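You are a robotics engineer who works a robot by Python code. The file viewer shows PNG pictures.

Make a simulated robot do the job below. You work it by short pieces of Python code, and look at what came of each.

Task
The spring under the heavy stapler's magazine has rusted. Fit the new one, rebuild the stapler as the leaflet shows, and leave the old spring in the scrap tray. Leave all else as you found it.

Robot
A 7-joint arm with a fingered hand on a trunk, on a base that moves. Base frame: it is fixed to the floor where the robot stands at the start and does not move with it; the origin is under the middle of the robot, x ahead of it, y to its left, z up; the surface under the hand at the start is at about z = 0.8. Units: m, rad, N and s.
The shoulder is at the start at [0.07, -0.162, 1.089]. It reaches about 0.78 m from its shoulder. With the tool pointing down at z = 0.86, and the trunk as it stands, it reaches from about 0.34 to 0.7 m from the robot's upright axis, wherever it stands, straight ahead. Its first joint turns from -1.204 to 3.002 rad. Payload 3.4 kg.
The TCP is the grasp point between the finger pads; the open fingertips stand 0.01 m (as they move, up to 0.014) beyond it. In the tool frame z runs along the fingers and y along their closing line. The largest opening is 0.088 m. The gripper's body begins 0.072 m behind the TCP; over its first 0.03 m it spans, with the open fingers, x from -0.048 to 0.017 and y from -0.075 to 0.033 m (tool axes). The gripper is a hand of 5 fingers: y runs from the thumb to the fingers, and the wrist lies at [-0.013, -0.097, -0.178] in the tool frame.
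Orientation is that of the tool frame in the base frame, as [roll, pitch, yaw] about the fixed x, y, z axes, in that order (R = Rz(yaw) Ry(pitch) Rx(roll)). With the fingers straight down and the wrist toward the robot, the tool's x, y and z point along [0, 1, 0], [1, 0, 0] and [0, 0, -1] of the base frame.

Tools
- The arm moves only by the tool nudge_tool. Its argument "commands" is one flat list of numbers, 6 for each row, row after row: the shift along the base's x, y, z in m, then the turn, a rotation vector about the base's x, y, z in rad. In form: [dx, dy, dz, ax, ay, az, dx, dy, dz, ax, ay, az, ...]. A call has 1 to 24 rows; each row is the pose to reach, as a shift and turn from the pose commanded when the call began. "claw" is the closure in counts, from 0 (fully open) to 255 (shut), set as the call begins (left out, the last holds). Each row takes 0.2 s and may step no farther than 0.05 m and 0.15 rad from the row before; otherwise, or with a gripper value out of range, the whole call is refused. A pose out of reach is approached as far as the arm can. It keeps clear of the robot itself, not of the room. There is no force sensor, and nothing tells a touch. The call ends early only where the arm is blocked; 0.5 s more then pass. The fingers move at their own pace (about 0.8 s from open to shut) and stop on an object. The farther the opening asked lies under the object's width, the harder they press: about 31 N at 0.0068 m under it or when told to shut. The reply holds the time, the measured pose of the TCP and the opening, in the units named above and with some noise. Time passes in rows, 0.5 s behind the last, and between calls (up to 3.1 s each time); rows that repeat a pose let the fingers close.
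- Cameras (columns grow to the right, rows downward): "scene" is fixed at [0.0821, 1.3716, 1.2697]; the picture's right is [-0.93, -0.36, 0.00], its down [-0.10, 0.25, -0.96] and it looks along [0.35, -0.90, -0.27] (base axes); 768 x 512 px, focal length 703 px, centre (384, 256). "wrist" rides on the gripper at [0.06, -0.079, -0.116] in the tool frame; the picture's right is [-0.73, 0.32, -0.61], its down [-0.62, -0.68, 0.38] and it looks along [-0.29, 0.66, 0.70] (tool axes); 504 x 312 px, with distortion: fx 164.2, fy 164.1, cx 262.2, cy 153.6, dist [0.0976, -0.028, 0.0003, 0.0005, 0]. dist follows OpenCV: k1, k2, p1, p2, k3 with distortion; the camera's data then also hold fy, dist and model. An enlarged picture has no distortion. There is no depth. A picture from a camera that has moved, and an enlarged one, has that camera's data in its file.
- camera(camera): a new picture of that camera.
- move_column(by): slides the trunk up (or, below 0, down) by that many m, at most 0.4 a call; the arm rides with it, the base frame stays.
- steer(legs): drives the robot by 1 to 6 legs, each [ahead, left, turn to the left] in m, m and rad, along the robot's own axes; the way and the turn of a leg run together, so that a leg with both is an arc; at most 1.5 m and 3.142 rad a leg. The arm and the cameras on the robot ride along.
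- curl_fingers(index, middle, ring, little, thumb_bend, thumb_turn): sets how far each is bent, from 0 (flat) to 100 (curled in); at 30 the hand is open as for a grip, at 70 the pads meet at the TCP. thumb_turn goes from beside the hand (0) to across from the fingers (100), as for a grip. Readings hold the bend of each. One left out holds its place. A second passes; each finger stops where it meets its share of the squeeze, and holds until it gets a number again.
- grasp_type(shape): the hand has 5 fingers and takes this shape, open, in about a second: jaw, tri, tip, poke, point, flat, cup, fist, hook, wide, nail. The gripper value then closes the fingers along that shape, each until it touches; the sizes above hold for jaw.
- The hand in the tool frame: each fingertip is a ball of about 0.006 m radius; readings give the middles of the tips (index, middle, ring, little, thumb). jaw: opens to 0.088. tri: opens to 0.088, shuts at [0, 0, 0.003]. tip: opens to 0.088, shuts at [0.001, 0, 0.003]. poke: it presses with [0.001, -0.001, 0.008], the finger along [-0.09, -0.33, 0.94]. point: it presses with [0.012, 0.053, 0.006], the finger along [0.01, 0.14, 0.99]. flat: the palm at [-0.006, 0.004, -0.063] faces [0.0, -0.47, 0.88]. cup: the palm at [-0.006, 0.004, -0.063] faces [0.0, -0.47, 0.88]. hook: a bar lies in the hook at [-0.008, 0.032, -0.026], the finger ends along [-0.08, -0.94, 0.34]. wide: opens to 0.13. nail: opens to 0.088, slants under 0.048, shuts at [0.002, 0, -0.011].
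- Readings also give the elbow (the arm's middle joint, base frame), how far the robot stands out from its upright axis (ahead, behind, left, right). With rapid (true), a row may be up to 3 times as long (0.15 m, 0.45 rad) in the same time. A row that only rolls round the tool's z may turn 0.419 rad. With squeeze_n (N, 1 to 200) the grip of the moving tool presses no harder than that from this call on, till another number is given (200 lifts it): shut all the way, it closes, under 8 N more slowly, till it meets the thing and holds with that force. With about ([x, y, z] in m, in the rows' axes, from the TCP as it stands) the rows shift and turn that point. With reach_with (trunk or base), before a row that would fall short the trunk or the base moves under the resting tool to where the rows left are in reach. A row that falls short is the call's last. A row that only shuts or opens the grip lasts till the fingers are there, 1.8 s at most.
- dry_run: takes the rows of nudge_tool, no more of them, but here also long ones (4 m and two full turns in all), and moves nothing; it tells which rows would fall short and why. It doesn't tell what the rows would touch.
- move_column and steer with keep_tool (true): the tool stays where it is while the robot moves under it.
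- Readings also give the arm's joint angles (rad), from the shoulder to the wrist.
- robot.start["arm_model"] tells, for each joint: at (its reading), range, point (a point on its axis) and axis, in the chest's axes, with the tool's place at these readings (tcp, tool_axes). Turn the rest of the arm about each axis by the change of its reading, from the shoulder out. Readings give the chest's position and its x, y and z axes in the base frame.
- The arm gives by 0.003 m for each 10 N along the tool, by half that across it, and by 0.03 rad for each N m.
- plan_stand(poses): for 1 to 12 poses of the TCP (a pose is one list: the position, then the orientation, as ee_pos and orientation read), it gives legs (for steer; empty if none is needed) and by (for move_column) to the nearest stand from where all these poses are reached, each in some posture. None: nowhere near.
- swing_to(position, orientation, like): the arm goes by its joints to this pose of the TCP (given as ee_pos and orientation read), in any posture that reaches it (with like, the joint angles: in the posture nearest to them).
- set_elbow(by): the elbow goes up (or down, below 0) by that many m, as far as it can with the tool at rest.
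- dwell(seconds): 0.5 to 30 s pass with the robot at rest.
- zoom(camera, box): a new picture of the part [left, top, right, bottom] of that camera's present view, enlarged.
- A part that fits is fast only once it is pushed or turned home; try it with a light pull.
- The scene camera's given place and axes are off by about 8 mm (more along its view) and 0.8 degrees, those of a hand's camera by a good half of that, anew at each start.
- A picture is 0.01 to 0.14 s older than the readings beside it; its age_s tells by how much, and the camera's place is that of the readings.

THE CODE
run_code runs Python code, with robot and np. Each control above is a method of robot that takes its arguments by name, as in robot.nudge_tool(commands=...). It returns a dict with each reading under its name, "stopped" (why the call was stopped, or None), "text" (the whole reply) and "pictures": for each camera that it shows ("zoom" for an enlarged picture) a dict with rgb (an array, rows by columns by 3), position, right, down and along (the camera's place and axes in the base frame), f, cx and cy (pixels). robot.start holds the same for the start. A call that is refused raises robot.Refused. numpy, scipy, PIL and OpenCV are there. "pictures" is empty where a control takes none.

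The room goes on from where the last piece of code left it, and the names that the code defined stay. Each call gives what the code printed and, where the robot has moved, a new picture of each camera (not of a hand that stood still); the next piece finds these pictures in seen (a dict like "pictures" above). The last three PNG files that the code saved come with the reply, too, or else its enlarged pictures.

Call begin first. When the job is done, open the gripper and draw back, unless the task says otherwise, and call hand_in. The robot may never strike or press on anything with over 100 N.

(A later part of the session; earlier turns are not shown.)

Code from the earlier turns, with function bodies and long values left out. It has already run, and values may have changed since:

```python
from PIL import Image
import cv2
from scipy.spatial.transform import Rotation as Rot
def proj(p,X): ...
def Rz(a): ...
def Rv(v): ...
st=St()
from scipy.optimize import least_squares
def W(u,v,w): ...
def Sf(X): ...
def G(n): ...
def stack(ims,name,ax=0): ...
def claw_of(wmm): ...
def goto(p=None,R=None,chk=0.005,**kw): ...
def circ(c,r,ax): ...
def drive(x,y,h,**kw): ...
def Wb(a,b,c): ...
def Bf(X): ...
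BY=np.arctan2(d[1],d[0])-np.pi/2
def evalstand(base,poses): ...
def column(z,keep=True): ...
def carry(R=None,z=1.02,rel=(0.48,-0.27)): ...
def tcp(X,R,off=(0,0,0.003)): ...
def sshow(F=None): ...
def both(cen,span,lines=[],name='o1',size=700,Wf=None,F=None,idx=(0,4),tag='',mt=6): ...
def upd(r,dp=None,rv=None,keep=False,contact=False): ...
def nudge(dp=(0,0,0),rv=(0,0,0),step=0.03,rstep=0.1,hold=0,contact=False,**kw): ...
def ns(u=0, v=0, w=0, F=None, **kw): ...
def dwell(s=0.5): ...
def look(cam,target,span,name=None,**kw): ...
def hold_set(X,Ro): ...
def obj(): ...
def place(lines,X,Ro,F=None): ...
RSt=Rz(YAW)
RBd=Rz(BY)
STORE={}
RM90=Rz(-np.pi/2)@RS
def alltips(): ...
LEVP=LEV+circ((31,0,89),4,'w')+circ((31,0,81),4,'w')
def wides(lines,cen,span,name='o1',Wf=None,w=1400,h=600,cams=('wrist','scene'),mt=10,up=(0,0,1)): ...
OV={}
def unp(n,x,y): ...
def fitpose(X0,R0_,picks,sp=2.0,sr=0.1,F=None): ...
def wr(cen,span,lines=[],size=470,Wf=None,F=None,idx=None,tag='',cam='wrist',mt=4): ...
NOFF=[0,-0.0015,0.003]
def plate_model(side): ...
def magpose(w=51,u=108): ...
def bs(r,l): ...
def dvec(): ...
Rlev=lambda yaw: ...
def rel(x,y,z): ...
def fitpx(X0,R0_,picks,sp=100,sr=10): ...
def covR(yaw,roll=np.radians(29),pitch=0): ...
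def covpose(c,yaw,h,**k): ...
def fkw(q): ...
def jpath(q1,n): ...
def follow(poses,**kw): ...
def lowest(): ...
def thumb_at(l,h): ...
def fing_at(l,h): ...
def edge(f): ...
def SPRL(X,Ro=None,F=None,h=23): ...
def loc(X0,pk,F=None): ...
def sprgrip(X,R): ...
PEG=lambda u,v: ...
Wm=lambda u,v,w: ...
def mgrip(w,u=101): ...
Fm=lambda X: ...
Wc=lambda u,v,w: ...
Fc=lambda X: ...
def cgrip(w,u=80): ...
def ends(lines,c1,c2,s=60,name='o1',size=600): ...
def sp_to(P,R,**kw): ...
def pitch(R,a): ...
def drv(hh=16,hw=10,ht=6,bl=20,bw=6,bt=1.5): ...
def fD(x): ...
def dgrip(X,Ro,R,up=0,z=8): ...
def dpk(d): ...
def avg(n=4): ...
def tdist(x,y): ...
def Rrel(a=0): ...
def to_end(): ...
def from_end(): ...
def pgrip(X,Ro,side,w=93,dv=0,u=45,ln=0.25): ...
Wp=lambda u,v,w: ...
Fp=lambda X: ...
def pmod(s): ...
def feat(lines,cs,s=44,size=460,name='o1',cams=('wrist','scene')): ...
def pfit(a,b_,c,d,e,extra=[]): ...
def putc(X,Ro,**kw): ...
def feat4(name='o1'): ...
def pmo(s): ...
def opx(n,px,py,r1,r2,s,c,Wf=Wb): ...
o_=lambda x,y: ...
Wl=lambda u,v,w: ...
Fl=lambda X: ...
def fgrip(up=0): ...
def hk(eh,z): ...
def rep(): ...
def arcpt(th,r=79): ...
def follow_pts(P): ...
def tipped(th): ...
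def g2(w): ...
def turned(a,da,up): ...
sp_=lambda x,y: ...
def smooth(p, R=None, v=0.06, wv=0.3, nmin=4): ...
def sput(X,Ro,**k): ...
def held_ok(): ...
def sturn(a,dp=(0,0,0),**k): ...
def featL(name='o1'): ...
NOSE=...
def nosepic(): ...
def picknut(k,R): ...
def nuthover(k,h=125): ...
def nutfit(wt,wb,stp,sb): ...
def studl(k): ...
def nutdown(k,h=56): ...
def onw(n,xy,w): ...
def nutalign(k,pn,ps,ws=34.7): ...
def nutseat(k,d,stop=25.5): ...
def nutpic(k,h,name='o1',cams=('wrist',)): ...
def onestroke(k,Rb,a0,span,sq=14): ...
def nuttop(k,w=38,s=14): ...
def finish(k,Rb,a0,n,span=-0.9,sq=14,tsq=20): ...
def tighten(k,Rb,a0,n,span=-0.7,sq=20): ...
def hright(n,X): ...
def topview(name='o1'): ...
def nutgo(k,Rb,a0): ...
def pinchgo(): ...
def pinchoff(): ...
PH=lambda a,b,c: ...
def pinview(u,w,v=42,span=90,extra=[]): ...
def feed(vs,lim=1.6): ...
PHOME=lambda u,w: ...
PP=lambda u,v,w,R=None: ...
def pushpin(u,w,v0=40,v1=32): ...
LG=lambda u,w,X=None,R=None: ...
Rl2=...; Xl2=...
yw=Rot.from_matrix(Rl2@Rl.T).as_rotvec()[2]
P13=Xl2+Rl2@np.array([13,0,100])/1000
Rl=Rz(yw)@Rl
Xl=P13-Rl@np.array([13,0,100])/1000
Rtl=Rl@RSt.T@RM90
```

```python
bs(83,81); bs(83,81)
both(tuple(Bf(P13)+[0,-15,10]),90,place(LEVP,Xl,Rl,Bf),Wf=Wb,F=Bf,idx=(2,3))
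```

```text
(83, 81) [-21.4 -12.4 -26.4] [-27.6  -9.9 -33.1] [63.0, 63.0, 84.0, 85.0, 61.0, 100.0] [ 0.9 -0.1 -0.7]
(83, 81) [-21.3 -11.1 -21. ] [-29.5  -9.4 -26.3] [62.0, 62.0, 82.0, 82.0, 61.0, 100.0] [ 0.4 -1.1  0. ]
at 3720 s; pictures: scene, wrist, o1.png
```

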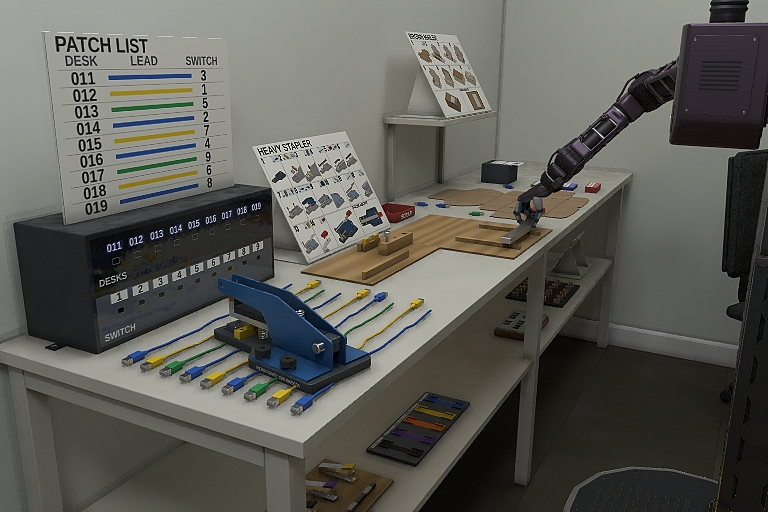

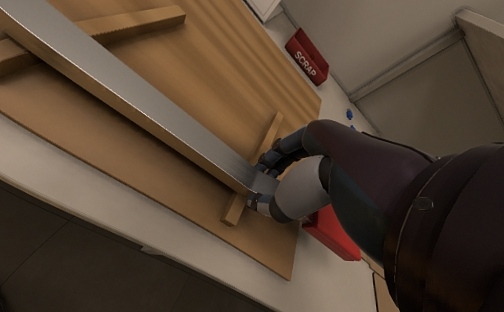

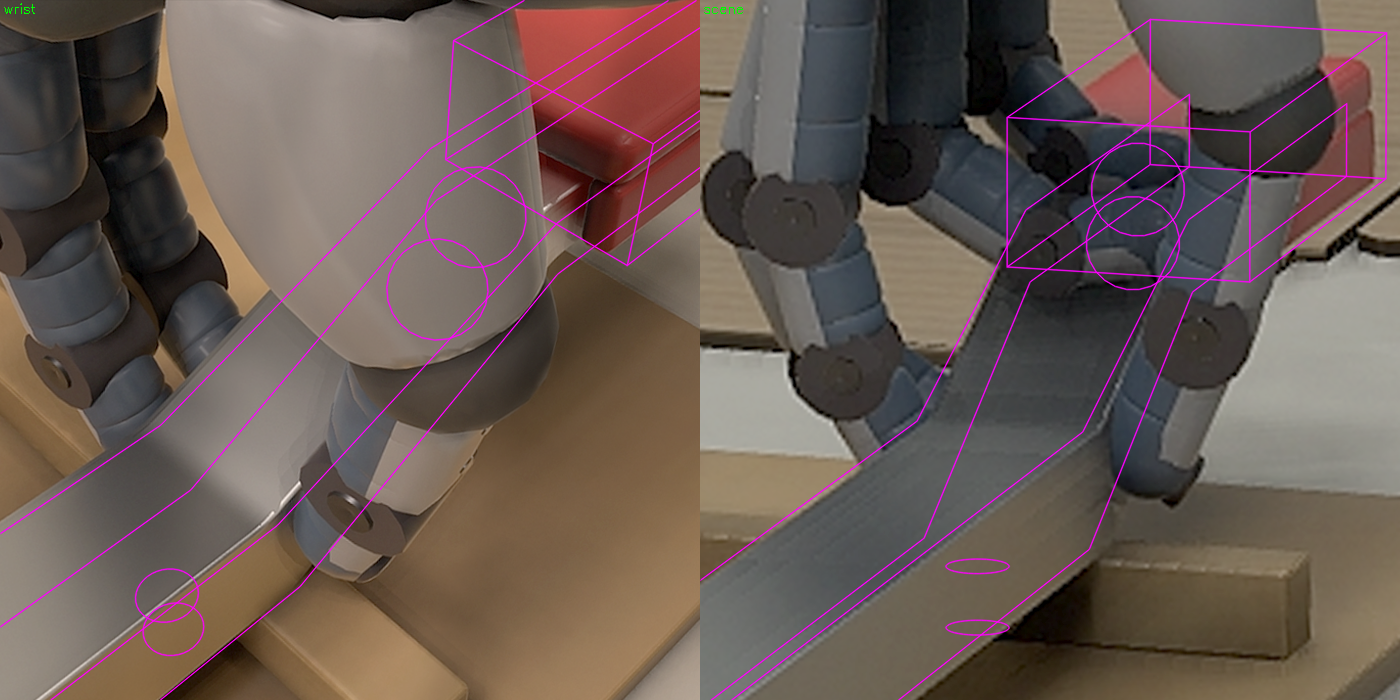

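```python
hold_set(Xl,Rl)
smooth(st.p+[0,0,0.015],v=0.015); dwell(1.0); held_ok(); alltips()
def levview(cen=(70,0,100),span=360,Wf=None,F=None,up=None,name='o1'):
    X,Ro=obj(); F_=F or Sf; c=F_(X+Ro@np.array(cen)/1000)
    wides(place(LEVP,X,Ro,F),tuple(c),span,Wf=Wf,w=1600,h=500,up=tuple(up if up is not None else (0,0,1)),name=name)
levview(Wf=Wb,F=Bf,up=RBd@[1,0,0])
```

```text
[[6.9, 15.4, 3.7], [-8.1, 13.8, 3.5], [-22.6, -10.3, -20.7], [-30.5, -9.6, -27.5], [-1.1, -14.5, 2.1]] [61.0, 62.0, 82.0, 82.0, 61.0, 100.0]
at 3723 s; pictures: scene, wrist, o1.png
```

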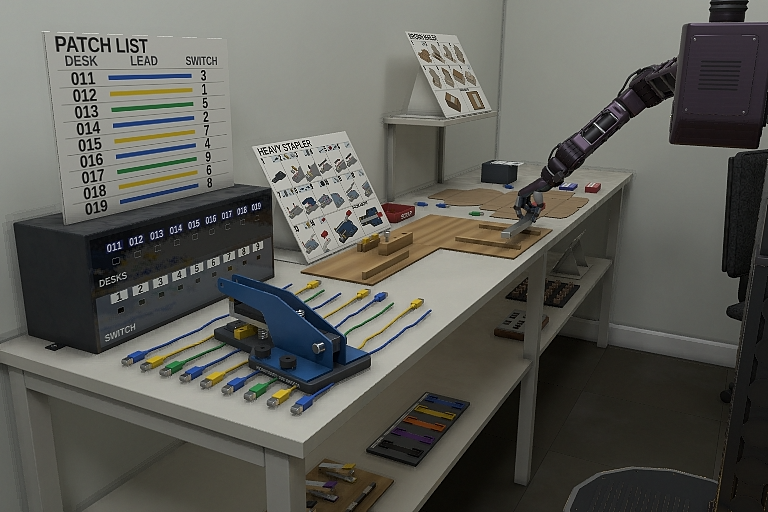

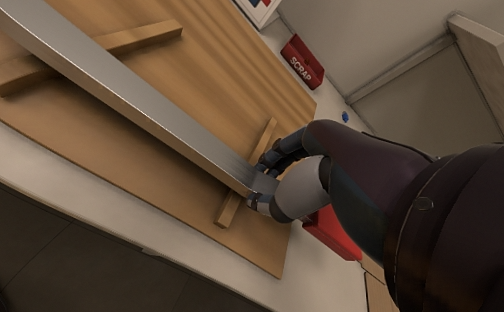

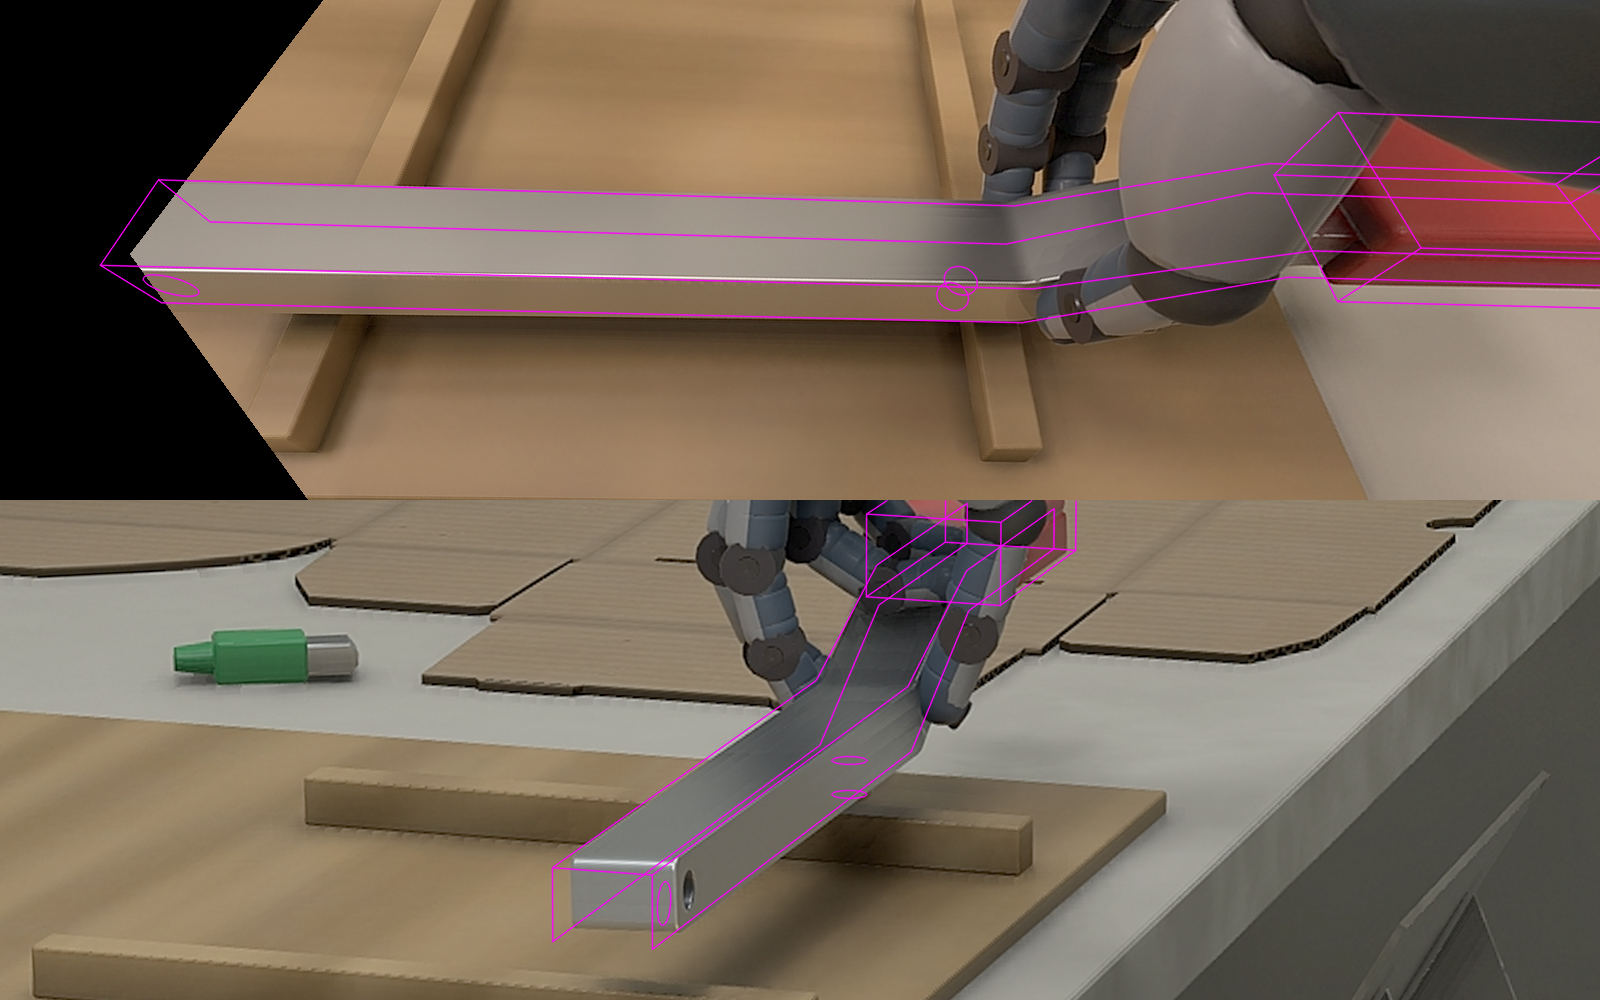

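```python
def levcheck():
    X,Ro=obj(); V=look('wrist',X+Ro@np.array([90,0,100])/1000,0.26,'wrist_lc',w=900,h=260,maxt=6,savef=False,up=tuple(-(Ro@[0,1,0])))
    im=(255*(V['rgb']/255.)**0.7).astype(np.uint8); Vg=G('wrist_lc')
    for l in LEVP: cv2.polylines(im,[np.round(proj(Vg,[X+Ro@np.array(x)/1000 for x in l])*16).astype(np.int32)],False,(255,0,255),1,cv2.LINE_AA,4)
    return im
ims=[levcheck()]; dwell(4); ims.append(levcheck())
smooth(st.p+[0,0,0.05],v=0.04); held_ok(); smooth(rel(0.48,-0.27,1.0),v=0.06); held_ok(); ims.append(levcheck()); alltips(); stack(ims,'o1')
```

```text
[[6.9, 15.4, 3.7], [-8.1, 13.8, 3.5], [-22.6, -10.3, -20.7], [-30.5, -9.6, -27.5], [-1.1, -14.5, 2.1]] [61.0, 62.0, 82.0, 82.0, 61.0, 100.0]
at 3733 s; pictures: scene, wrist, o1.png
```

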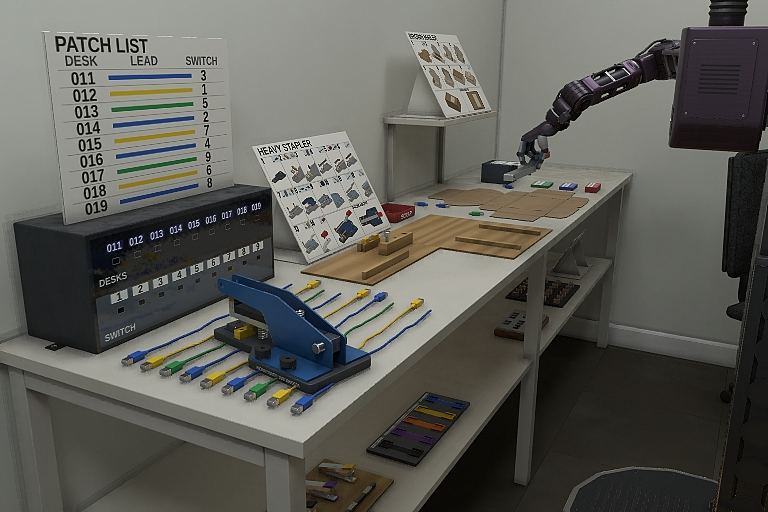

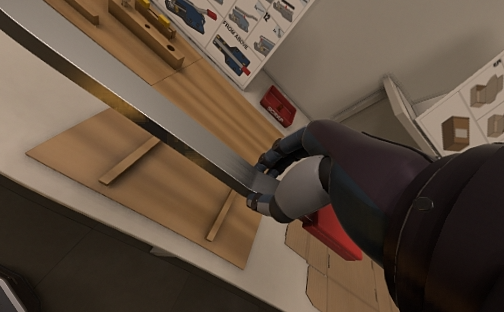

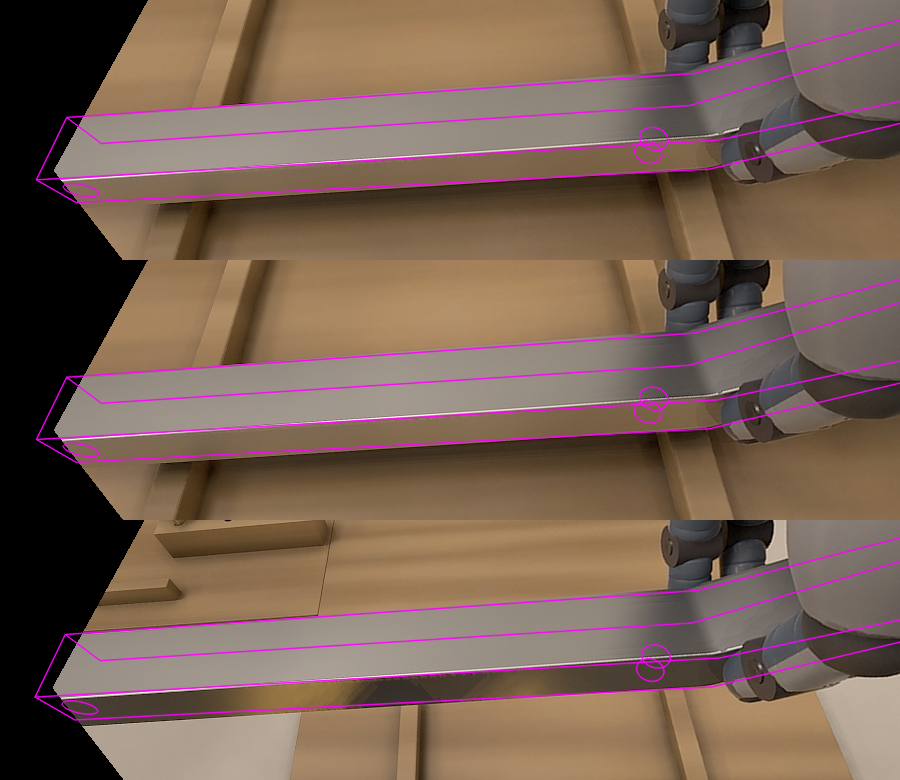

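```python
ps=[(W(13,0,105),RM90),(W(13,0,200),RM90),(W(13,60,200),Rz(0.5)@RM90)]
print([ (z,evalstand((0.55,1.10,-1.0,z),ps)) for z in (1.30,1.35,1.39)])
column(1.36); held_ok(); drive(0.05,0.40,-0.135); held_ok(); ims=[levcheck()]
to_end(); held_ok(); ims.append(levcheck()); print(Sf(st.p).round(0),st.q.round(2)); alltips(); stack(ims,'o1')
```

```text
[(1.3, [0.32, 0.22, 0.34]), (1.35, [0.38, 0.27, 0.39]), (1.39, [0.45, 0.31, 0.44])]
[ 18. 100. 199.] [ 1.49  1.11 -2.16  1.9   0.47 -0.71  1.47]
[[6.9, 15.4, 3.7], [-8.1, 13.8, 3.5], [-22.6, -10.3, -20.7], [-30.5, -9.6, -27.5], [-1.1, -14.5, 2.1]] [61.0, 62.0, 82.0, 82.0, 61.0, 100.0]
at 3745 s; pictures: scene, wrist, o1.png
```

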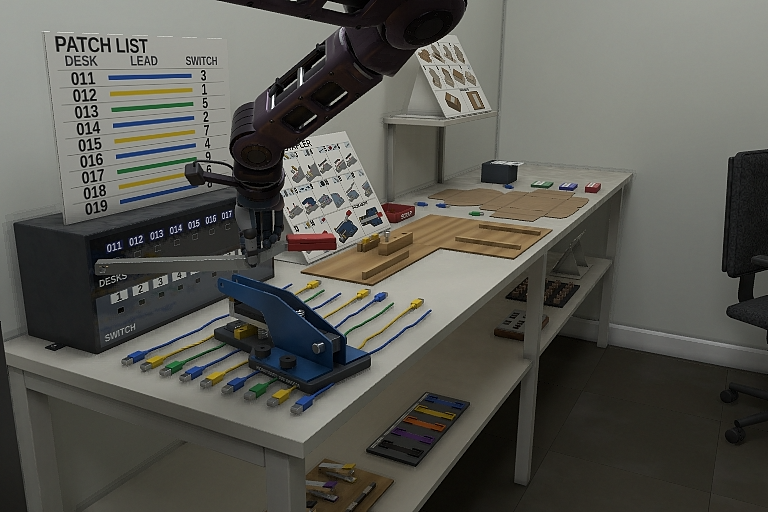

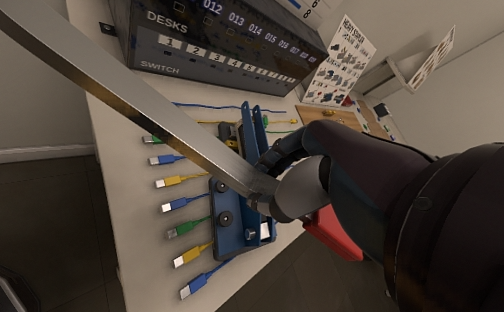

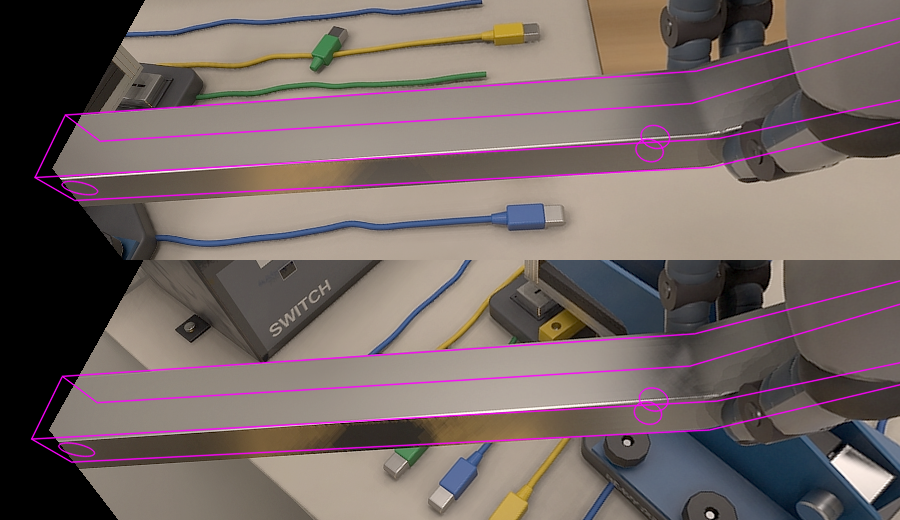

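```python
sput(W(0,0,95),RSt,v=0.05,wv=0.25); print(st.q.round(2)); sput(W(0,0,45),RSt,v=0.04)
X,Ro=obj()
wides(place(LEVP,X,Ro),(75,0,125),330,w=1700,h=640,mt=12)
```

```text
[ 1.4   0.92 -1.98  1.51  0.75 -1.13  1.92]
at 3755 s; pictures: scene, wrist, o1.png
```

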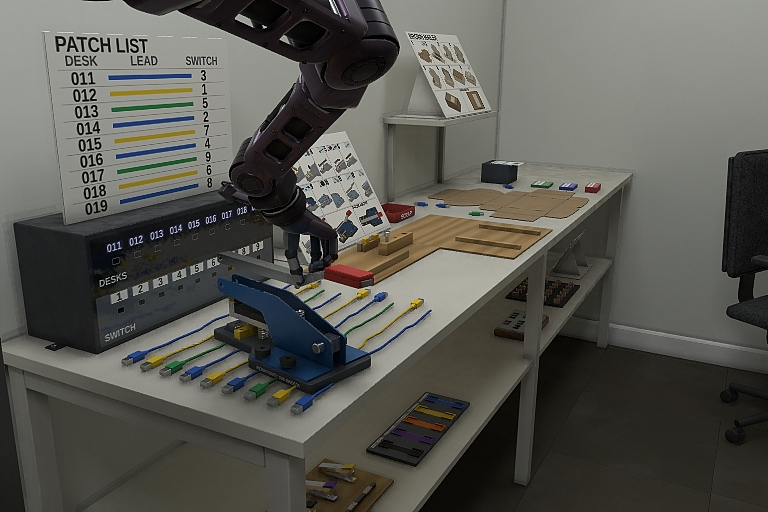

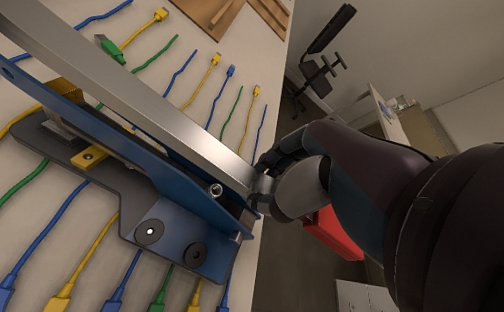

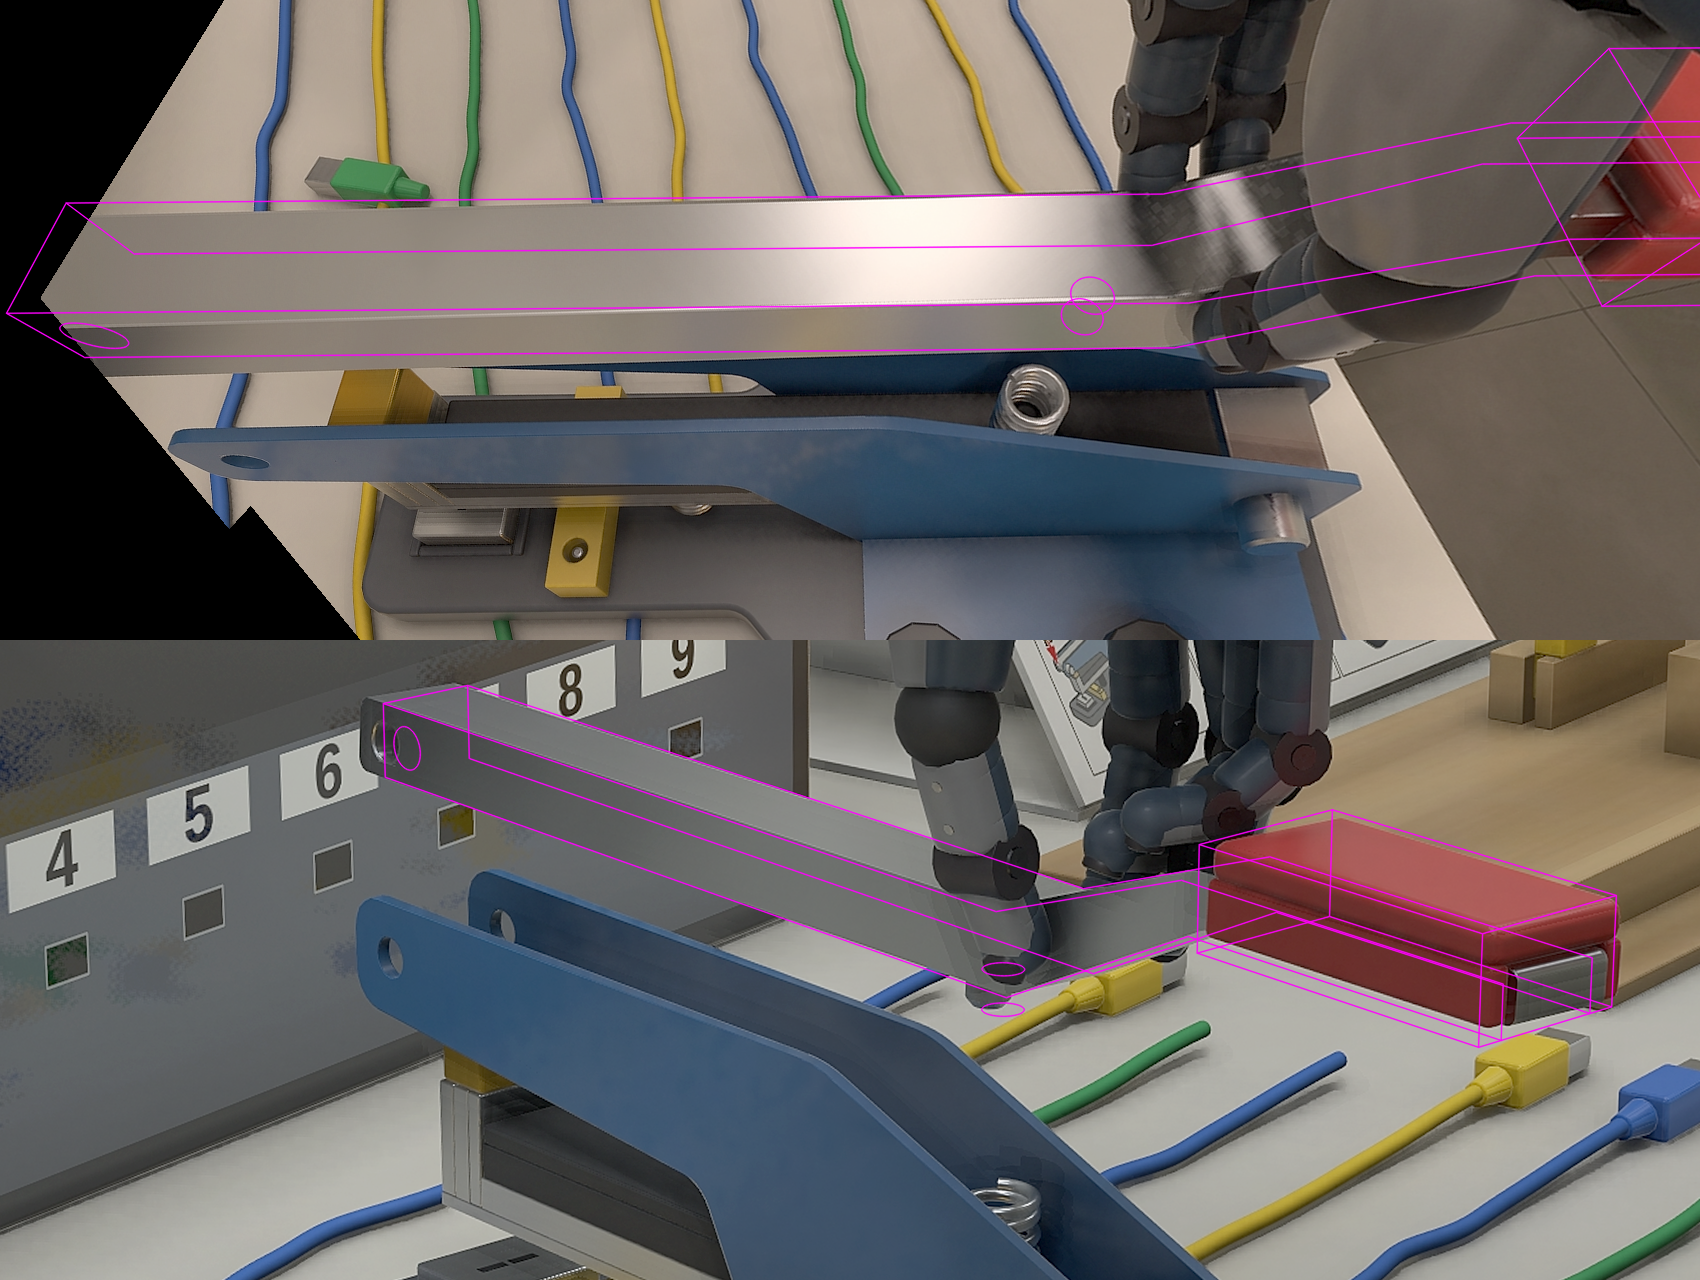

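```python
def fitmix(X0,R0_,pts,lns,sp=3,sr=0.05):
    def pose(x): c=X0+R0_@np.array([13,0,100])/1000; R=Rv(x[3:])@R0_; return c+x[:3]/1000-R@np.array([13,0,100])/1000,R
    def f(x):
        X,Ro=pose(x); r=[]
        for m,n,xy in pts:
            V=G(n); Pw=X+Ro@np.array(m)/1000; uv=unp(n,*xy) if n in OV and not n.endswith('W') else np.array(xy,float)
            r+=list((proj(V,Pw)[0]-uv)*np.linalg.norm(Pw-V['position'])/V['f']*1000/0.3)
        for m1,m2,n,xy in lns:
            V=G(n); P1,P2=X+Ro@np.array(m1)/1000,X+Ro@np.array(m2)/1000; a,b=proj(V,P1)[0],proj(V,P2)[0]; d=(b-a)/np.linalg.norm(b-a); e=np.array(xy,float)-a
            r.append((d[0]*e[1]-d[1]*e[0])*np.linalg.norm((P1+P2)/2-V['position'])/V['f']*1000/0.3)
        return np.r_[r,x[:3]/sp,x[3:]/sr]
    s=least_squares(f,np.zeros(6),x_scale=[1,1,1,.01,.01,.01]); print('shift',(s.x[:3]@RSt).round(2),'rot',np.degrees(s.x[3:]@RSt).round(2),'res',(s.fun[:-6]*0.3).round(2)); return pose(s.x)
E=lambda v,w:((212,v,w),(21,v,w))
X,Ro=obj()
Xn,Rn=fitmix(X,Ro,[((204,11,97),'sceneW',(384,101)),((32.3,0,81),'sceneW',(987,360))],
  [(*E(11,105),'wristW',(100,326)),(*E(11,105),'wristW',(1050,299)),(*E(-11,105),'wristW',(100,214)),(*E(-11,105),'wristW',(1050,193)),(*E(11,89),'wristW',(110,376)),(*E(11,89),'wristW',(1050,350))])
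hold_set(Xn,Rn); sput(W(0,0,28),RSt,v=0.02)
LEV2=LEVP[:4]+circ((32.3,0,81),4,'w')
def levz():
    X,Ro=obj(); h=Sf(X)[2]; L=place(LEV2,X,Ro)
    wides(L+[[(65,15.5,109.5),(212,15.7,109.5)],[(65,-12.5,109.5),(212,-13,109.5)]],(115,0,100+h/2),260,w=1700,h=500,mt=10,cams=('wrist',))
    a=wr((205,5,100+h/2),60,L+NOSE,size=700,cam='scene',mt=6,tag='_n'); b=wr((32,0,85+h/2),60,L+circ((32.3,0,89),7.5,'w'),size=700,cam='scene',mt=6,tag='_g'); stack([a,b],'o2',1)
levz()
```

```text
shift [ 2.05 -0.17  1.09] rot [ 2.09 -0.16  1.3 ] res [ 0.15 -0.17 -0.05  0.01  0.   -0.25 -0.43  0.01  0.24  0.27]
at 3756 s; pictures: scene, wrist, o1.png, o2.png
```

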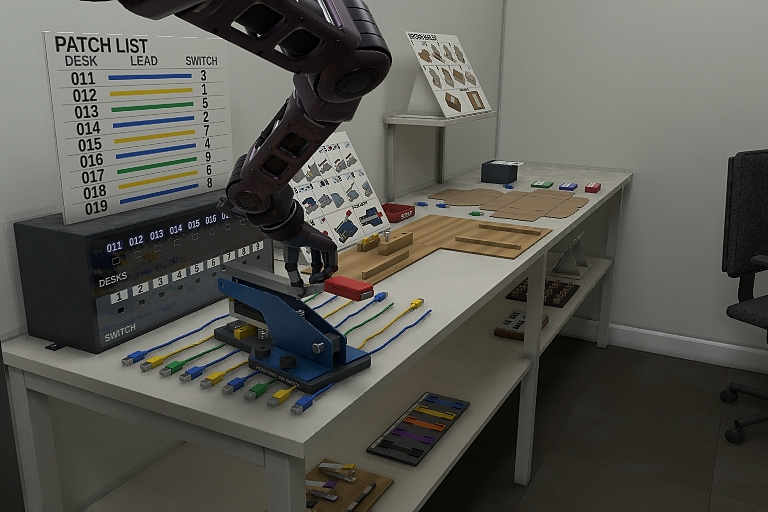

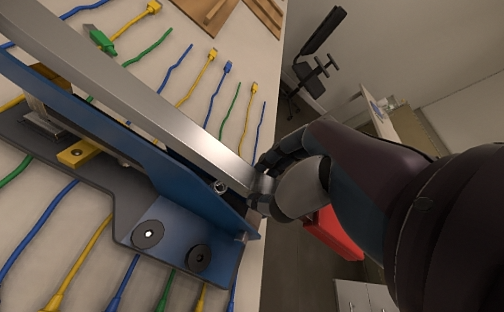

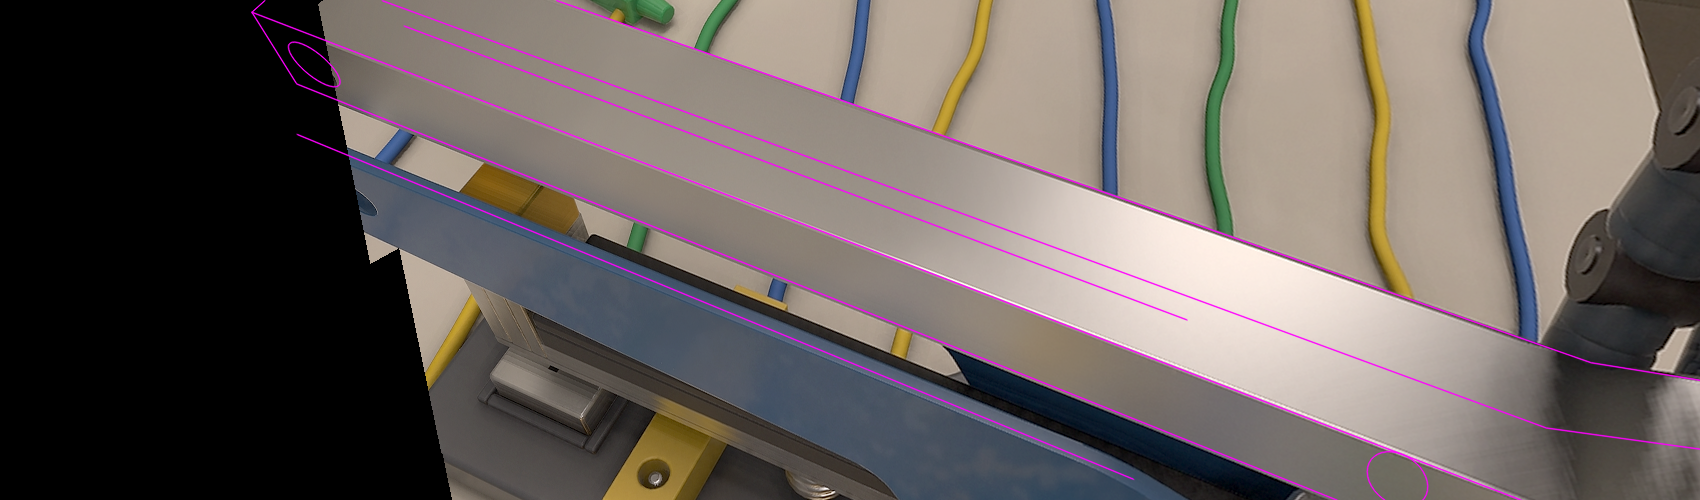

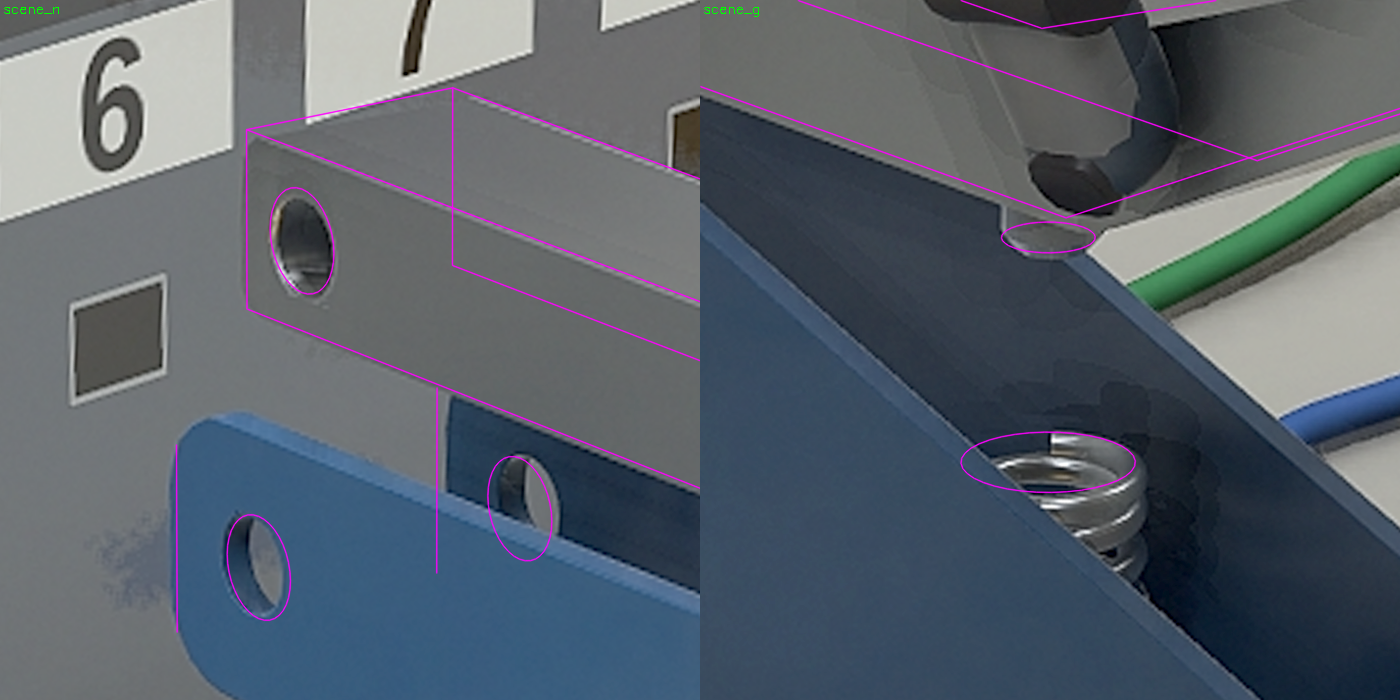

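```python
X,Ro=obj(); hold_set(X-[0,0,0.0003],Ro)
sput(W(0,0,18),RSt,v=0.012); print((st.dev@RSt*1000).round(1),st.devr); sput(W(0,0,11),RSt,v=0.012); print((st.dev@RSt*1000).round(1),st.devr)
levz()
```

```text
[-1.   0.1  0.7] [-0.0005  0.0023 -0.0034]
[ 0.2  0.2 -0.5] [ 0.003   0.0024 -0.0009]
at 3759 s; pictures: scene, wrist, o1.png, o2.png
```

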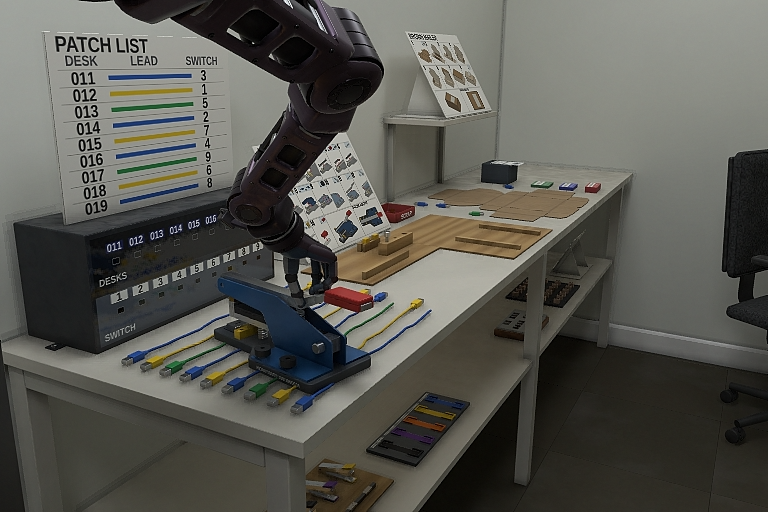

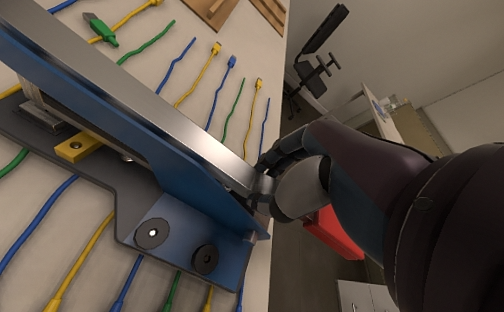

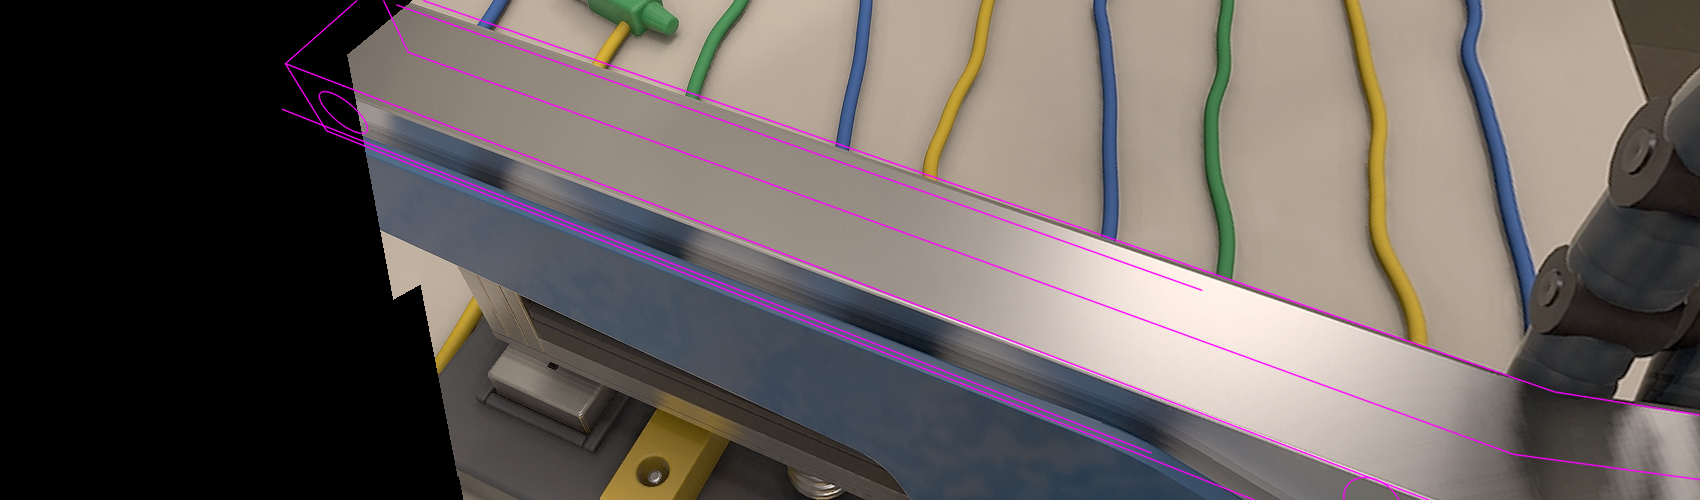

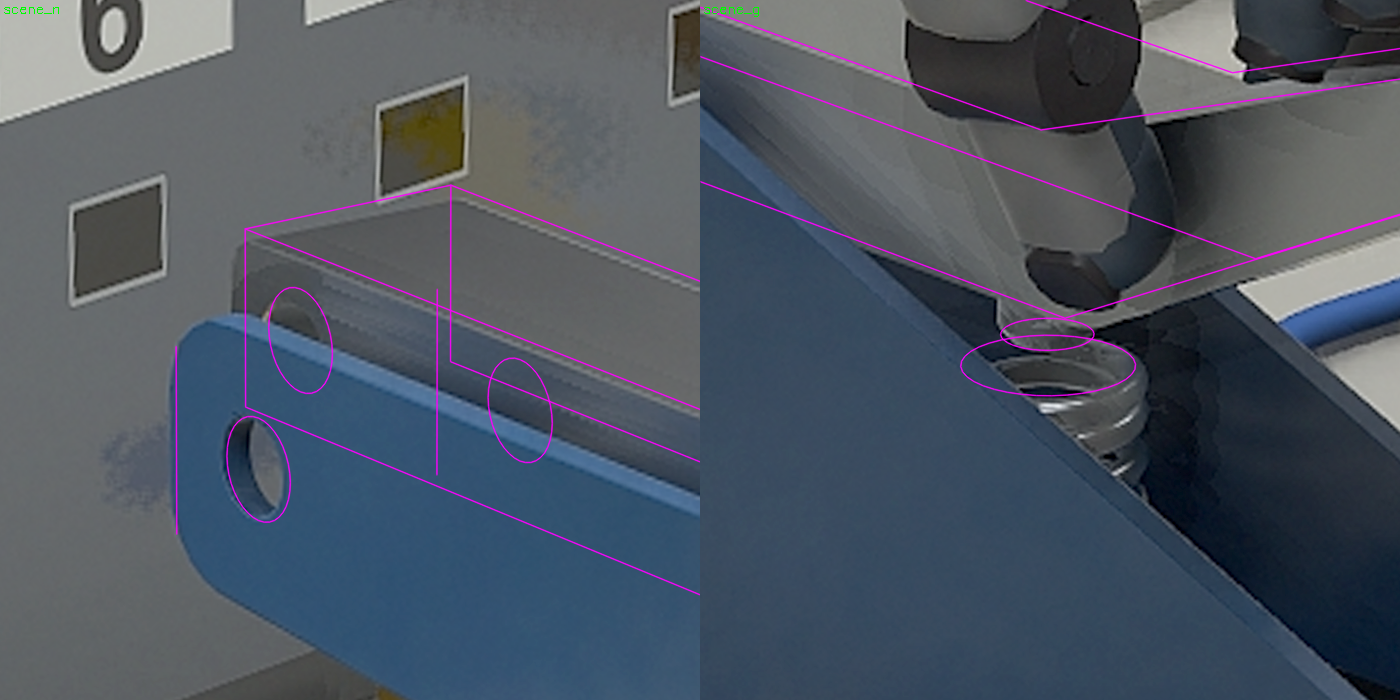

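```python
X,Ro=obj(); c=X+Ro@np.array([20,0,100])/1000; Rn=Rz(0.006)@Rv(RSt@[0,0.003,0])@Ro; hold_set(c+RSt@[0.0001,0.0003,0]-Rn@np.array([20,0,100])/1000,Rn)
for h in (7,4,2):
    putc(W(0,0,h),RSt,step=0.0015,hold=2); print(h,(st.dev@RSt*1000).round(1),(st.devr@RSt).round(4))
    if st.dev[2]>0.0018: break
sshow(); levz()
```

```text
7 [ 0.4 -0.1 -0.3] [ 0.0015 -0.0031  0.0036]
4 [ 0.5 -0.  -0.3] [ 0.0009 -0.0024  0.0062]
2 [ 0.2  0.  -0.5] [ 0.0005 -0.0022  0.0039]
tcp [ 12.1  -1.6 103.9] idx [ 18.5 -17.3 100.8] mid [  3.6 -15.2 100.9] th [ 11.4  12.9 101.3] w 15.6 q [ 1.2   0.76 -2.04  1.24  0.64 -0.97  2.09]
at 3763 s; pictures: scene, wrist, o1.png, o2.png
```

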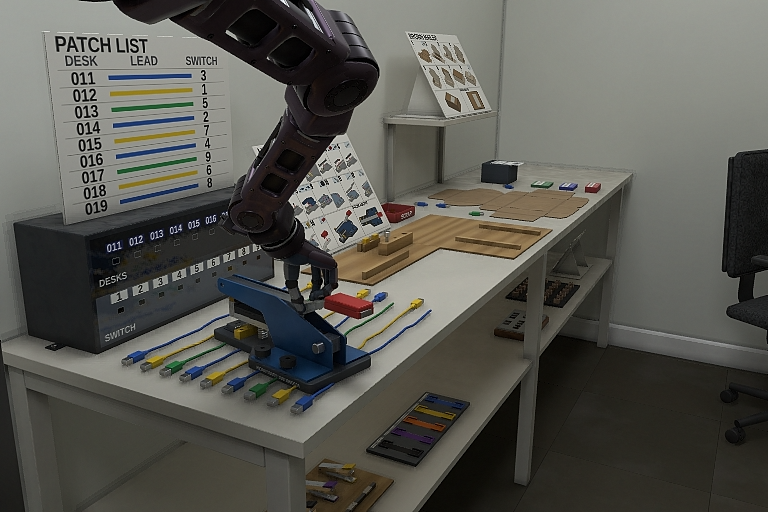

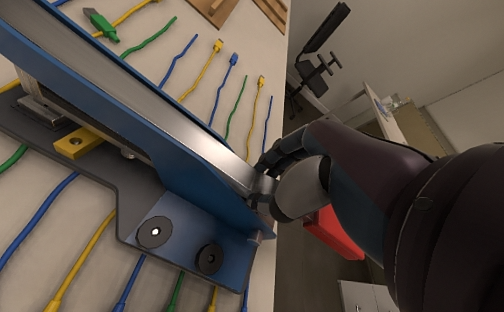

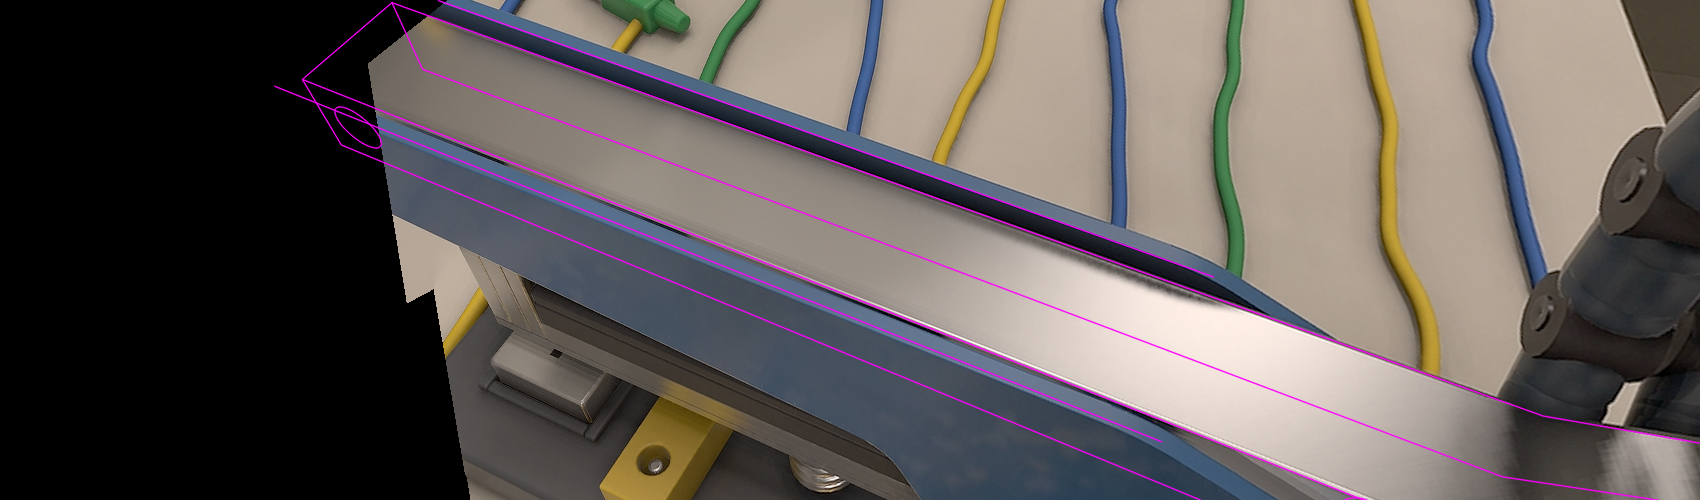

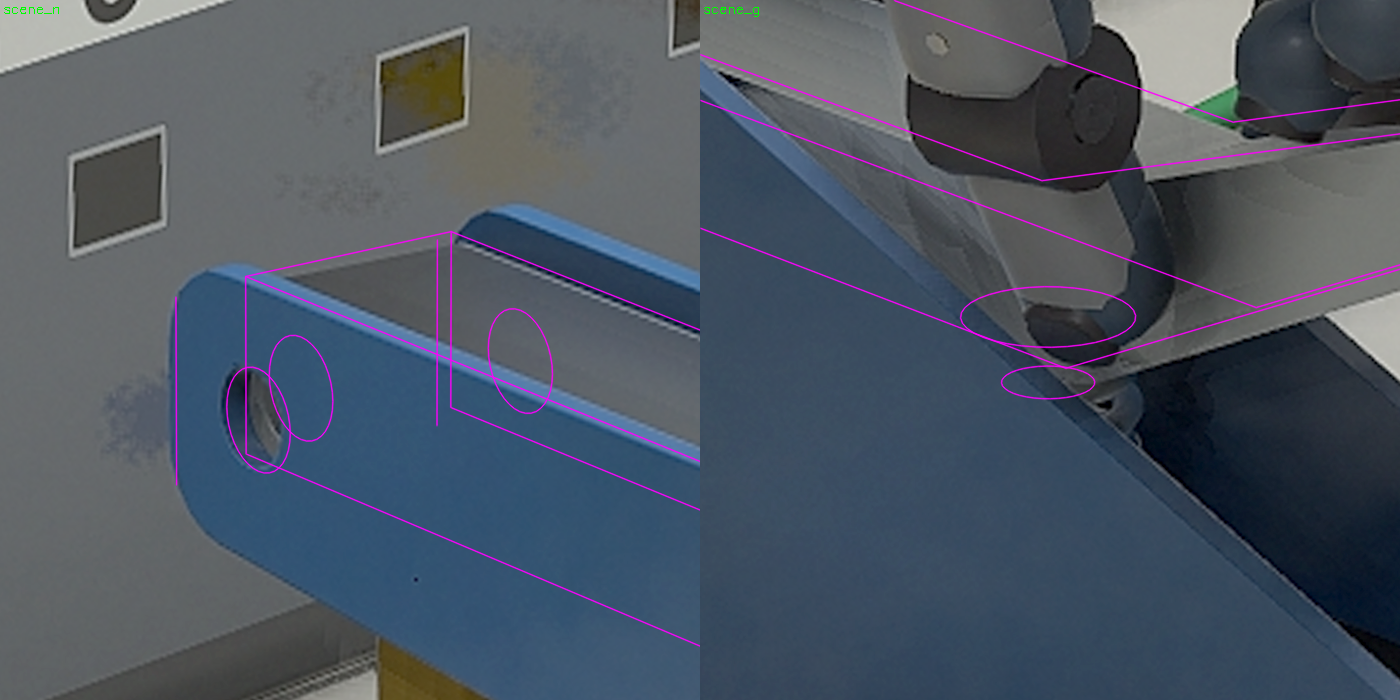

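```python
ns(0,0,-0.9,step=0.001,hold=2,contact=True); print((st.dev@RSt*1000).round(1))
bs(92,92); bs(92,92)
nudge(claw=claw_of(36),hold=4,contact=True); ns(0,0,12,step=0.004,contact=True); ns(0,0,50,step=0.015,hold=1)
L=place(LEV2+LEVP[4:16],W(0,0,0),RSt)
wides(L,(60,0,100),360,w=1700,h=600,mt=10)
Image.fromarray(wr((205,12,98),30,L+NOSE,size=700,cam='scene',mt=6,tag='_n')).save('o2.png')
```

```text
[-0.1 -0.   0.1]
(92, 92) [-20.2 -15.6 -28.7] [-26.6 -13.9 -36.7] [61.0, 62.0, 86.0, 88.0, 61.0, 100.0] [ 0.6  0.  -0.2]
(92, 92) [-20.5 -14.9 -37.2] [-27.9 -11.9 -45. ] [61.0, 62.0, 90.0, 92.0, 61.0, 100.0] [ 0.6 -0.  -0.2]
at 3770 s; pictures: scene, wrist, o1.png, o2.png
```

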